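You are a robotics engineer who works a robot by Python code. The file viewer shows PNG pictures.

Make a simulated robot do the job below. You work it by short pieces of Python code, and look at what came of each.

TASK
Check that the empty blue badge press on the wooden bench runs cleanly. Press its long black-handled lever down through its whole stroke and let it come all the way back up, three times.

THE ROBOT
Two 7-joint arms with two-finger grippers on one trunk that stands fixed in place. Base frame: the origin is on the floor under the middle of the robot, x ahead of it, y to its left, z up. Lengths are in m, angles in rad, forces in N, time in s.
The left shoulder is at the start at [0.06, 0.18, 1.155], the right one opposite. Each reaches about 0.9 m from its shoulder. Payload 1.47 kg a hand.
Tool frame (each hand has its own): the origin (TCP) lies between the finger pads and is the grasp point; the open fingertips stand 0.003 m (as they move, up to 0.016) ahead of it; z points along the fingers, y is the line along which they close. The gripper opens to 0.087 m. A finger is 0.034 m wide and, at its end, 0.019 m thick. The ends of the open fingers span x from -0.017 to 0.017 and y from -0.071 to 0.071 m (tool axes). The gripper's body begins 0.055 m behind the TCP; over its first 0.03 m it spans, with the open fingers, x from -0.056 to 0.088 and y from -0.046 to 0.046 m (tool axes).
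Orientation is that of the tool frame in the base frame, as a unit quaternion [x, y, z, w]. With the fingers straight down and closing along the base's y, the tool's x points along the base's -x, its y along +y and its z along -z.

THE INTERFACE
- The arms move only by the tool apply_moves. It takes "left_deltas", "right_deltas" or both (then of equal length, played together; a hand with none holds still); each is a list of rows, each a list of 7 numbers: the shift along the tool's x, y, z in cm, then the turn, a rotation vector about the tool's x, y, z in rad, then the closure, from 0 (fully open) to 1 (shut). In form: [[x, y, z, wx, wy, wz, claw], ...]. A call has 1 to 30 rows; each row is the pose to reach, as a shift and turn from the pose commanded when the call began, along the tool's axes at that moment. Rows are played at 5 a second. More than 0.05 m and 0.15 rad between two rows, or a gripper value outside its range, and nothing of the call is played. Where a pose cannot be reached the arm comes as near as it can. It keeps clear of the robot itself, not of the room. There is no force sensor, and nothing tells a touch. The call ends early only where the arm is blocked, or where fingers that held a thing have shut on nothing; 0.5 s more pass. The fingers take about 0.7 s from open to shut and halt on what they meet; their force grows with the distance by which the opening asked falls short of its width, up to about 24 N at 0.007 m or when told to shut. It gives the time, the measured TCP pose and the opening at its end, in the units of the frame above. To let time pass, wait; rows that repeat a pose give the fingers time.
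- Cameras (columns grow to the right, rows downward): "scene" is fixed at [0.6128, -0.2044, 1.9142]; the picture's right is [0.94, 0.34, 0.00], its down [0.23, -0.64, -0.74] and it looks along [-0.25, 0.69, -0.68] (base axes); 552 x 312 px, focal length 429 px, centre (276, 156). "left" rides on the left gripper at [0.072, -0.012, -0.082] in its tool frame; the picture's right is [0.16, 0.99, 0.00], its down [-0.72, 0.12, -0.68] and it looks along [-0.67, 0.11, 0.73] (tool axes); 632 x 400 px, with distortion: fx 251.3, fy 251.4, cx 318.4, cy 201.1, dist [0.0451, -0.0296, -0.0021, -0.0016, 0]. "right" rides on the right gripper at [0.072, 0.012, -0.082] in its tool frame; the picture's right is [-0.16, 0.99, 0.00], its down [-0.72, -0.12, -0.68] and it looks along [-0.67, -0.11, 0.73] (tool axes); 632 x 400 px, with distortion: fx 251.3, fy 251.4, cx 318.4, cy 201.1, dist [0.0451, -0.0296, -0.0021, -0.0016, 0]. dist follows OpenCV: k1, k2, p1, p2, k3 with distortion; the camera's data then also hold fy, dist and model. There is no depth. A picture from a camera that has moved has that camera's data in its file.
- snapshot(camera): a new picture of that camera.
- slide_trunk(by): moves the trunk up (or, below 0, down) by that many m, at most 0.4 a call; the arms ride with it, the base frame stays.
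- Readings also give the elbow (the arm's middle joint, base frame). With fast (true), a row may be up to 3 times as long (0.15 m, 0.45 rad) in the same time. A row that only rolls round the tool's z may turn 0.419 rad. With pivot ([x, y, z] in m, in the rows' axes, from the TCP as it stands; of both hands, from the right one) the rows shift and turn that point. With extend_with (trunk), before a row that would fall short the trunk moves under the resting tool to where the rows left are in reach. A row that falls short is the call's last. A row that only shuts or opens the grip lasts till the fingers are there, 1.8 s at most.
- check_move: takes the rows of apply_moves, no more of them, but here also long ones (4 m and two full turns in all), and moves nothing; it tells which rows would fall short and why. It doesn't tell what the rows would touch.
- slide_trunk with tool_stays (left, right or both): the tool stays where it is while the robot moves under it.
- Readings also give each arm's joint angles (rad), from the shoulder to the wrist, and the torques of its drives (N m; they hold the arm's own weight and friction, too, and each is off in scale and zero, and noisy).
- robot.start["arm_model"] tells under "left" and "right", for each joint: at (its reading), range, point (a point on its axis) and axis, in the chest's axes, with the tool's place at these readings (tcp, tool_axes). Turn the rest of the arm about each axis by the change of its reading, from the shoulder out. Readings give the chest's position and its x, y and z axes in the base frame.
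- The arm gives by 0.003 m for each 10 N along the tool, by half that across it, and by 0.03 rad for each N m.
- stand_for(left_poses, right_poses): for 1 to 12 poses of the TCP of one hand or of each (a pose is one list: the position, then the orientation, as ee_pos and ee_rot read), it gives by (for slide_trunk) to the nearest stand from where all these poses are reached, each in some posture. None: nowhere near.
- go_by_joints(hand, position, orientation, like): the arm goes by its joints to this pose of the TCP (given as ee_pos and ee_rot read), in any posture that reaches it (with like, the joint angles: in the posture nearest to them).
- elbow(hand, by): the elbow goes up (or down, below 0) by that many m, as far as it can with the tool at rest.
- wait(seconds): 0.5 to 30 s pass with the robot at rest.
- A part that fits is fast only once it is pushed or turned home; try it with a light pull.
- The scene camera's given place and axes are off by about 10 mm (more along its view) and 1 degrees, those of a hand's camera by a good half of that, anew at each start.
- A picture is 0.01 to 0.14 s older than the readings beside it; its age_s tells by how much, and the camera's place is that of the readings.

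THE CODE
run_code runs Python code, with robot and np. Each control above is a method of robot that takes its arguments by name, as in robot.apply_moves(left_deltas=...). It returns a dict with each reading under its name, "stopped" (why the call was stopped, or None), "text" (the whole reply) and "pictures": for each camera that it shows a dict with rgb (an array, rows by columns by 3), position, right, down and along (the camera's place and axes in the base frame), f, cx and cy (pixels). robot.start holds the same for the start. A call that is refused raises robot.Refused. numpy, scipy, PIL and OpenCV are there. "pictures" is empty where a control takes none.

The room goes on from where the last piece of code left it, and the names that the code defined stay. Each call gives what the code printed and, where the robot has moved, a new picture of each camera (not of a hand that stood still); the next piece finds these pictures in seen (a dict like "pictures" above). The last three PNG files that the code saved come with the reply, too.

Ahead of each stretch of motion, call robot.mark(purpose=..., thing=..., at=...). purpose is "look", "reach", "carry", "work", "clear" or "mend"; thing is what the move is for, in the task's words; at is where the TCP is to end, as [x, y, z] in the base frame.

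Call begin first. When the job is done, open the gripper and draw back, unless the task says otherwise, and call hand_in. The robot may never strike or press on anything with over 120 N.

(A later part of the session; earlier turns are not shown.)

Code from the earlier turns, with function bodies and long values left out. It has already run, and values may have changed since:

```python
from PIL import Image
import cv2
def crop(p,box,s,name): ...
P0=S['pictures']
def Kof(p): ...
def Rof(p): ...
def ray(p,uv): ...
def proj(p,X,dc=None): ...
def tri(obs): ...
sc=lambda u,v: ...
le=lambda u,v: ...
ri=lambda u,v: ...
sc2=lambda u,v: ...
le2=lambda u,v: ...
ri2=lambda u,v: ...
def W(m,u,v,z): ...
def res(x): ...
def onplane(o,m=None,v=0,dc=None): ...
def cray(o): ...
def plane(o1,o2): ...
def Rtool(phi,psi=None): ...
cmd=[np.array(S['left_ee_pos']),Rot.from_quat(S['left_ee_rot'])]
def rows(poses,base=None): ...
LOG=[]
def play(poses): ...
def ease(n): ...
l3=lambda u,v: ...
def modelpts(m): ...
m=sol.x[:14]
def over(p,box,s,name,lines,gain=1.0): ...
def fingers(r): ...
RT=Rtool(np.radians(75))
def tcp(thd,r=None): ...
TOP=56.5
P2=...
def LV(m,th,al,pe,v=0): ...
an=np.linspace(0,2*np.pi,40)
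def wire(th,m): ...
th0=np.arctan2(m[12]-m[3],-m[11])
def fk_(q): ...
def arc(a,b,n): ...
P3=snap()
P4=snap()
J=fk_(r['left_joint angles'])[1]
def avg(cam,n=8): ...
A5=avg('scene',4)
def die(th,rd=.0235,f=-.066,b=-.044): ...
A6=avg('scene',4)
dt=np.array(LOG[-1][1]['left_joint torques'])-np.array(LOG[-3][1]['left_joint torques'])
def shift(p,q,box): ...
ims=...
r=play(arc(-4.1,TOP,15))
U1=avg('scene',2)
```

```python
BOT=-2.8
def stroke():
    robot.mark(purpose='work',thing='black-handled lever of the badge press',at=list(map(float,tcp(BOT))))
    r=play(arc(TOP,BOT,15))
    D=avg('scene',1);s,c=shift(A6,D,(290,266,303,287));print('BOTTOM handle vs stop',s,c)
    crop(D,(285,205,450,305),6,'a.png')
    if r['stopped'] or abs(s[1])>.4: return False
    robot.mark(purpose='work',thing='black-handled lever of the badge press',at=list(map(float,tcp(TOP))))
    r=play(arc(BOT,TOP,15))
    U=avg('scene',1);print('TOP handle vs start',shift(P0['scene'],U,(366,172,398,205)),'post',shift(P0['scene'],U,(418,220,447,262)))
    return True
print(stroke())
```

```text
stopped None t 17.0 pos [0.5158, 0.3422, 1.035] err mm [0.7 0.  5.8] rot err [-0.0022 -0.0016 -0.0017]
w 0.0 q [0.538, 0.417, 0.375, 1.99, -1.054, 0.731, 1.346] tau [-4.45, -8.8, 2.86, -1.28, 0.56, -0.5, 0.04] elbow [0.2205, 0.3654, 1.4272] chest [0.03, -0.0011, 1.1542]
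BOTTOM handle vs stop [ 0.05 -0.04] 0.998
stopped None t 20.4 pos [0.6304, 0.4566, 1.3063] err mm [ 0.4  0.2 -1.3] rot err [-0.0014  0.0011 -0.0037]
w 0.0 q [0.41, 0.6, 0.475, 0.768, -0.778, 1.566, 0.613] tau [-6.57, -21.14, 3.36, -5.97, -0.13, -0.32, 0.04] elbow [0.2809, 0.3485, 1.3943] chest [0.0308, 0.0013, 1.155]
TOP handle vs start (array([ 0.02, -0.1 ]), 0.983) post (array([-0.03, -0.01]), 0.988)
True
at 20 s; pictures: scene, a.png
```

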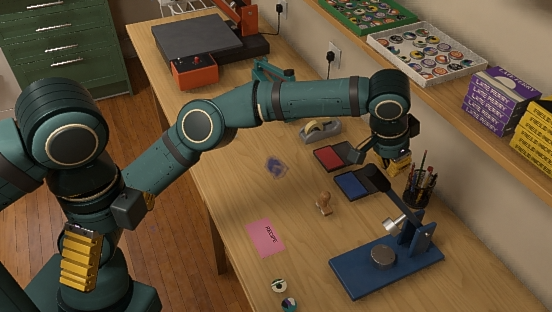

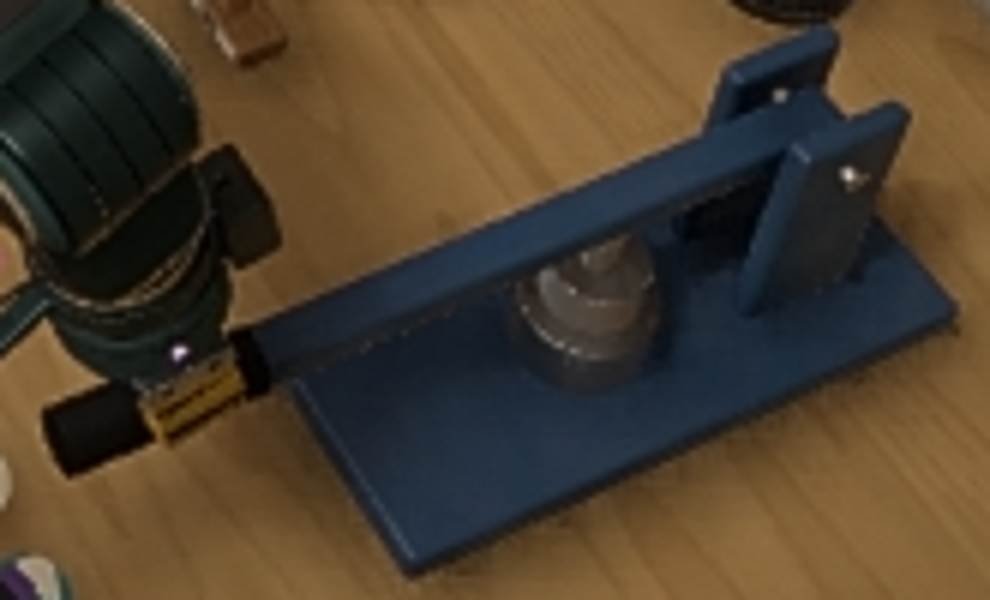

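```python
print(stroke())
```

```text
stopped None t 23.8 pos [0.5164, 0.3424, 1.0351] err mm [1.3 0.2 5.9] rot err [-0.0015 -0.0034 -0.0018]
w 0.0 q [0.539, 0.417, 0.377, 1.988, -1.056, 0.731, 1.346] tau [-3.67, -9.39, 2.82, -0.33, 0.84, -0.19, 0.02] elbow [0.2215, 0.3631, 1.4256] chest [0.0303, 0.001, 1.1549]
BOTTOM handle vs stop [ 0.09 -0.06] 0.992
stopped None t 27.3 pos [0.6312, 0.4557, 1.3055] err mm [ 1.2 -0.7 -2.1] rot err [-0.0022  0.0029 -0.0036]
w 0.0 q [0.407, 0.606, 0.476, 0.754, -0.782, 1.573, 0.611] tau [-7.08, -20.71, 3.37, -6.41, -0.19, -0.18, -0.02] elbow [0.2832, 0.3466, 1.3919] chest [0.0297, 0.0006, 1.1544]
TOP handle vs start (array([-0.01, -0.12]), 0.982) post (array([-0.04, -0.01]), 0.988)
True
at 27 s; pictures: scene, a.png
```

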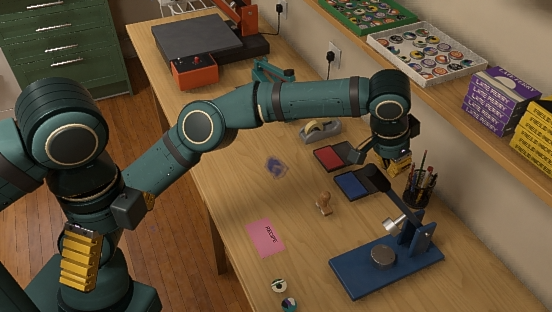

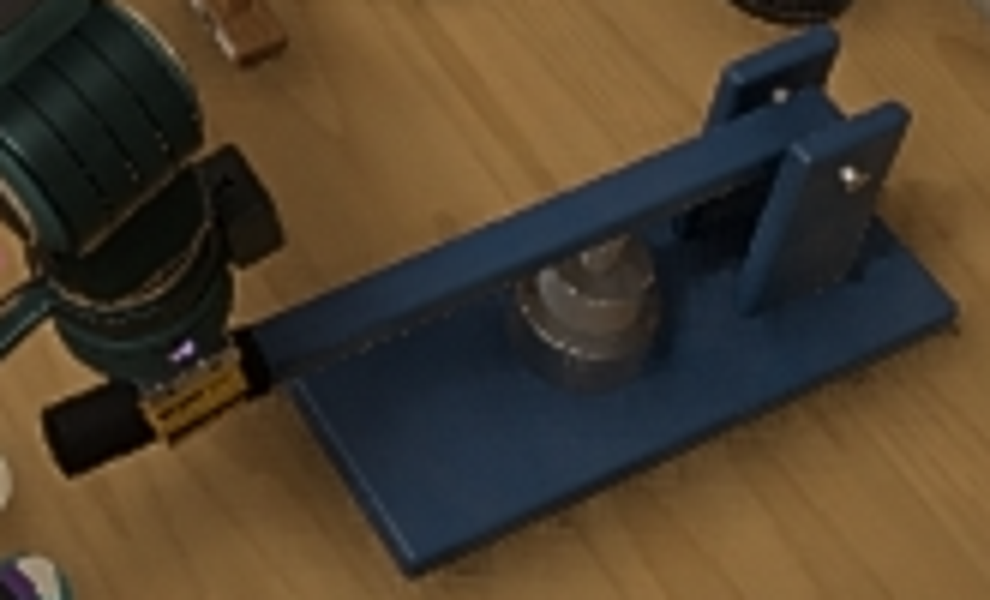

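```python
A=cmd[0].copy();B=W(m,-.185,0,1.385);C=W(m,-.35,.03,1.43)
ps=[((1-s)**2*A+2*s*(1-s)*B+s*s*C,RT,float(np.clip(1.1-1.3*s,0,1))) for s in ease(10)]
t=robot.check_move(left_deltas=rows(ps))['text'];print(t)
if 'every row' in t:
    robot.mark(purpose='clear',thing='black-handled lever of the badge press',at=list(map(float,C)))
    r=play(ps)
    U=avg('scene',1);print('handle vs start',shift(P0['scene'],U,(366,172,398,205)),'post',shift(P0['scene'],U,(418,220,447,262)))
    Image.fromarray(np.vstack([P0['scene']['rgb'],U['rgb']])).resize((1104,1248),Image.LANCZOS).save('a.png')
```

```text
every row is in reach
stopped None t 29.7 pos [0.4732, 0.3418, 1.429] err mm [ 3.   1.9 -1. ] rot err [-0.0051 -0.0004 -0.0032]
w 0.0866 q [0.358, 0.073, 0.51, 1.269, -0.593, 1.665, 0.801] tau [-4.02, -12.14, 3.17, -6.88, -0.13, -0.15, -0.05] elbow [0.1207, 0.3052, 1.4905] chest [0.0299, 0.0007, 1.1544]
handle vs start (array([ 0.06, -0.02]), 0.993) post (array([-0.03, -0.01]), 0.992)
at 30 s; pictures: scene, left, a.png
```

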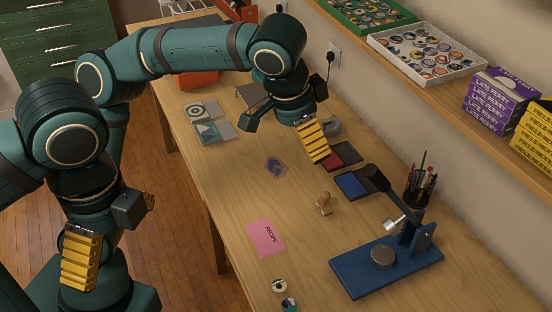

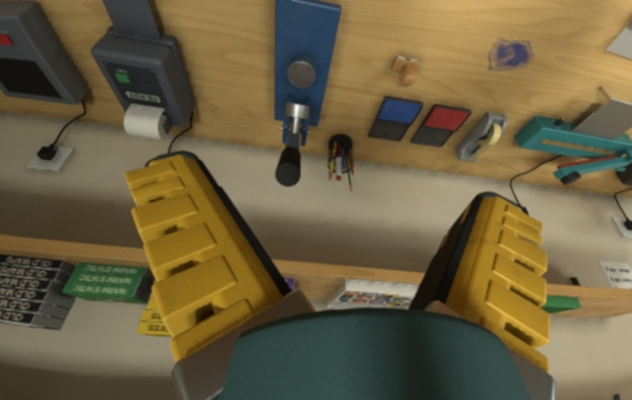

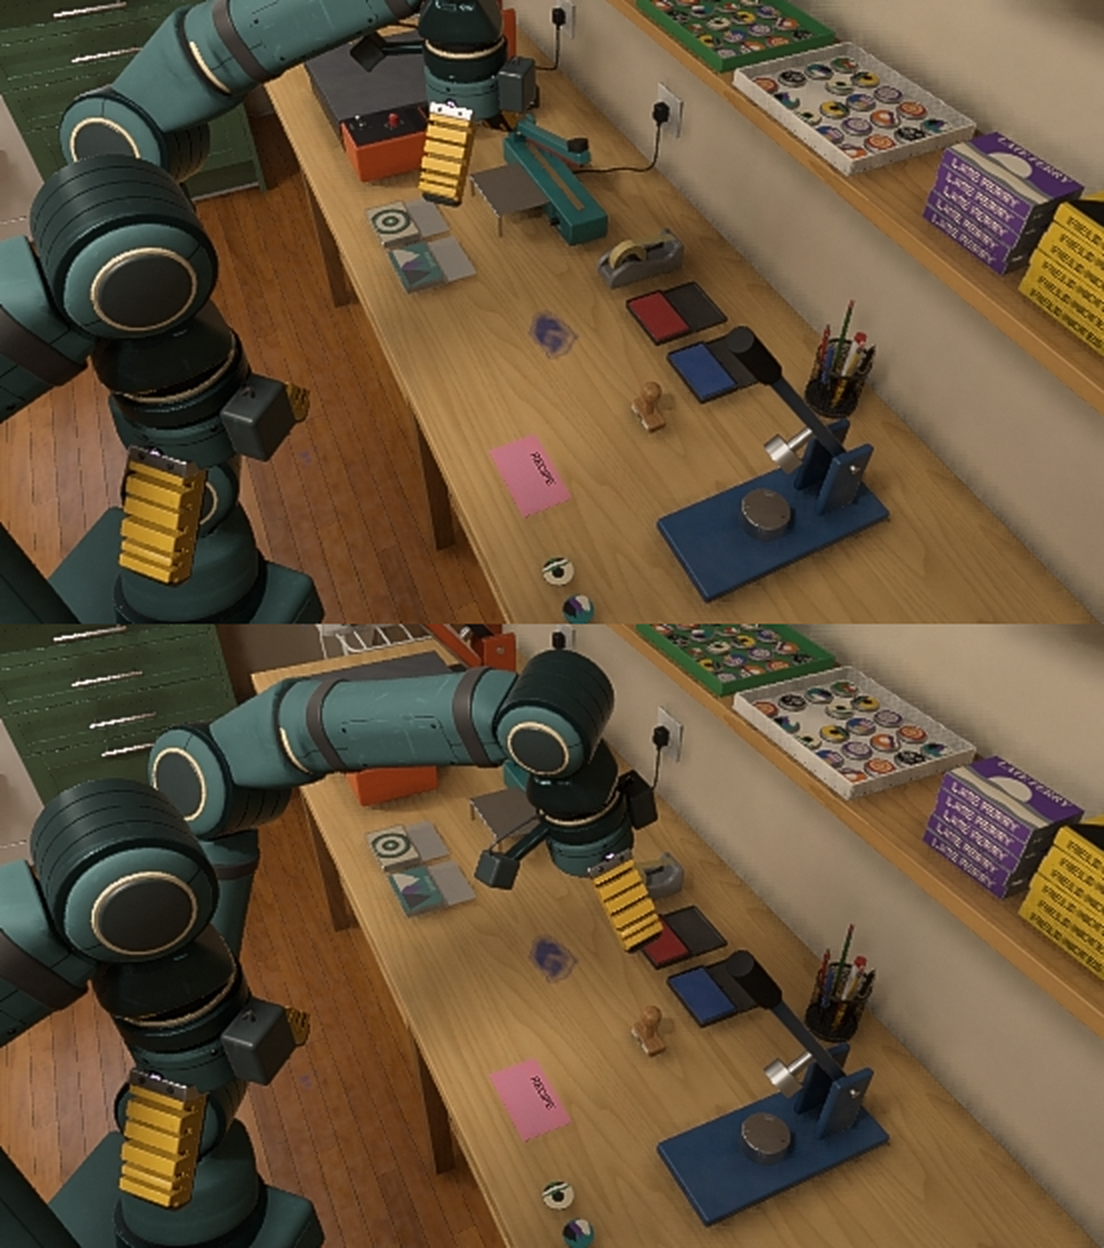

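Request:
hand_in()

```text
Handed in.
```

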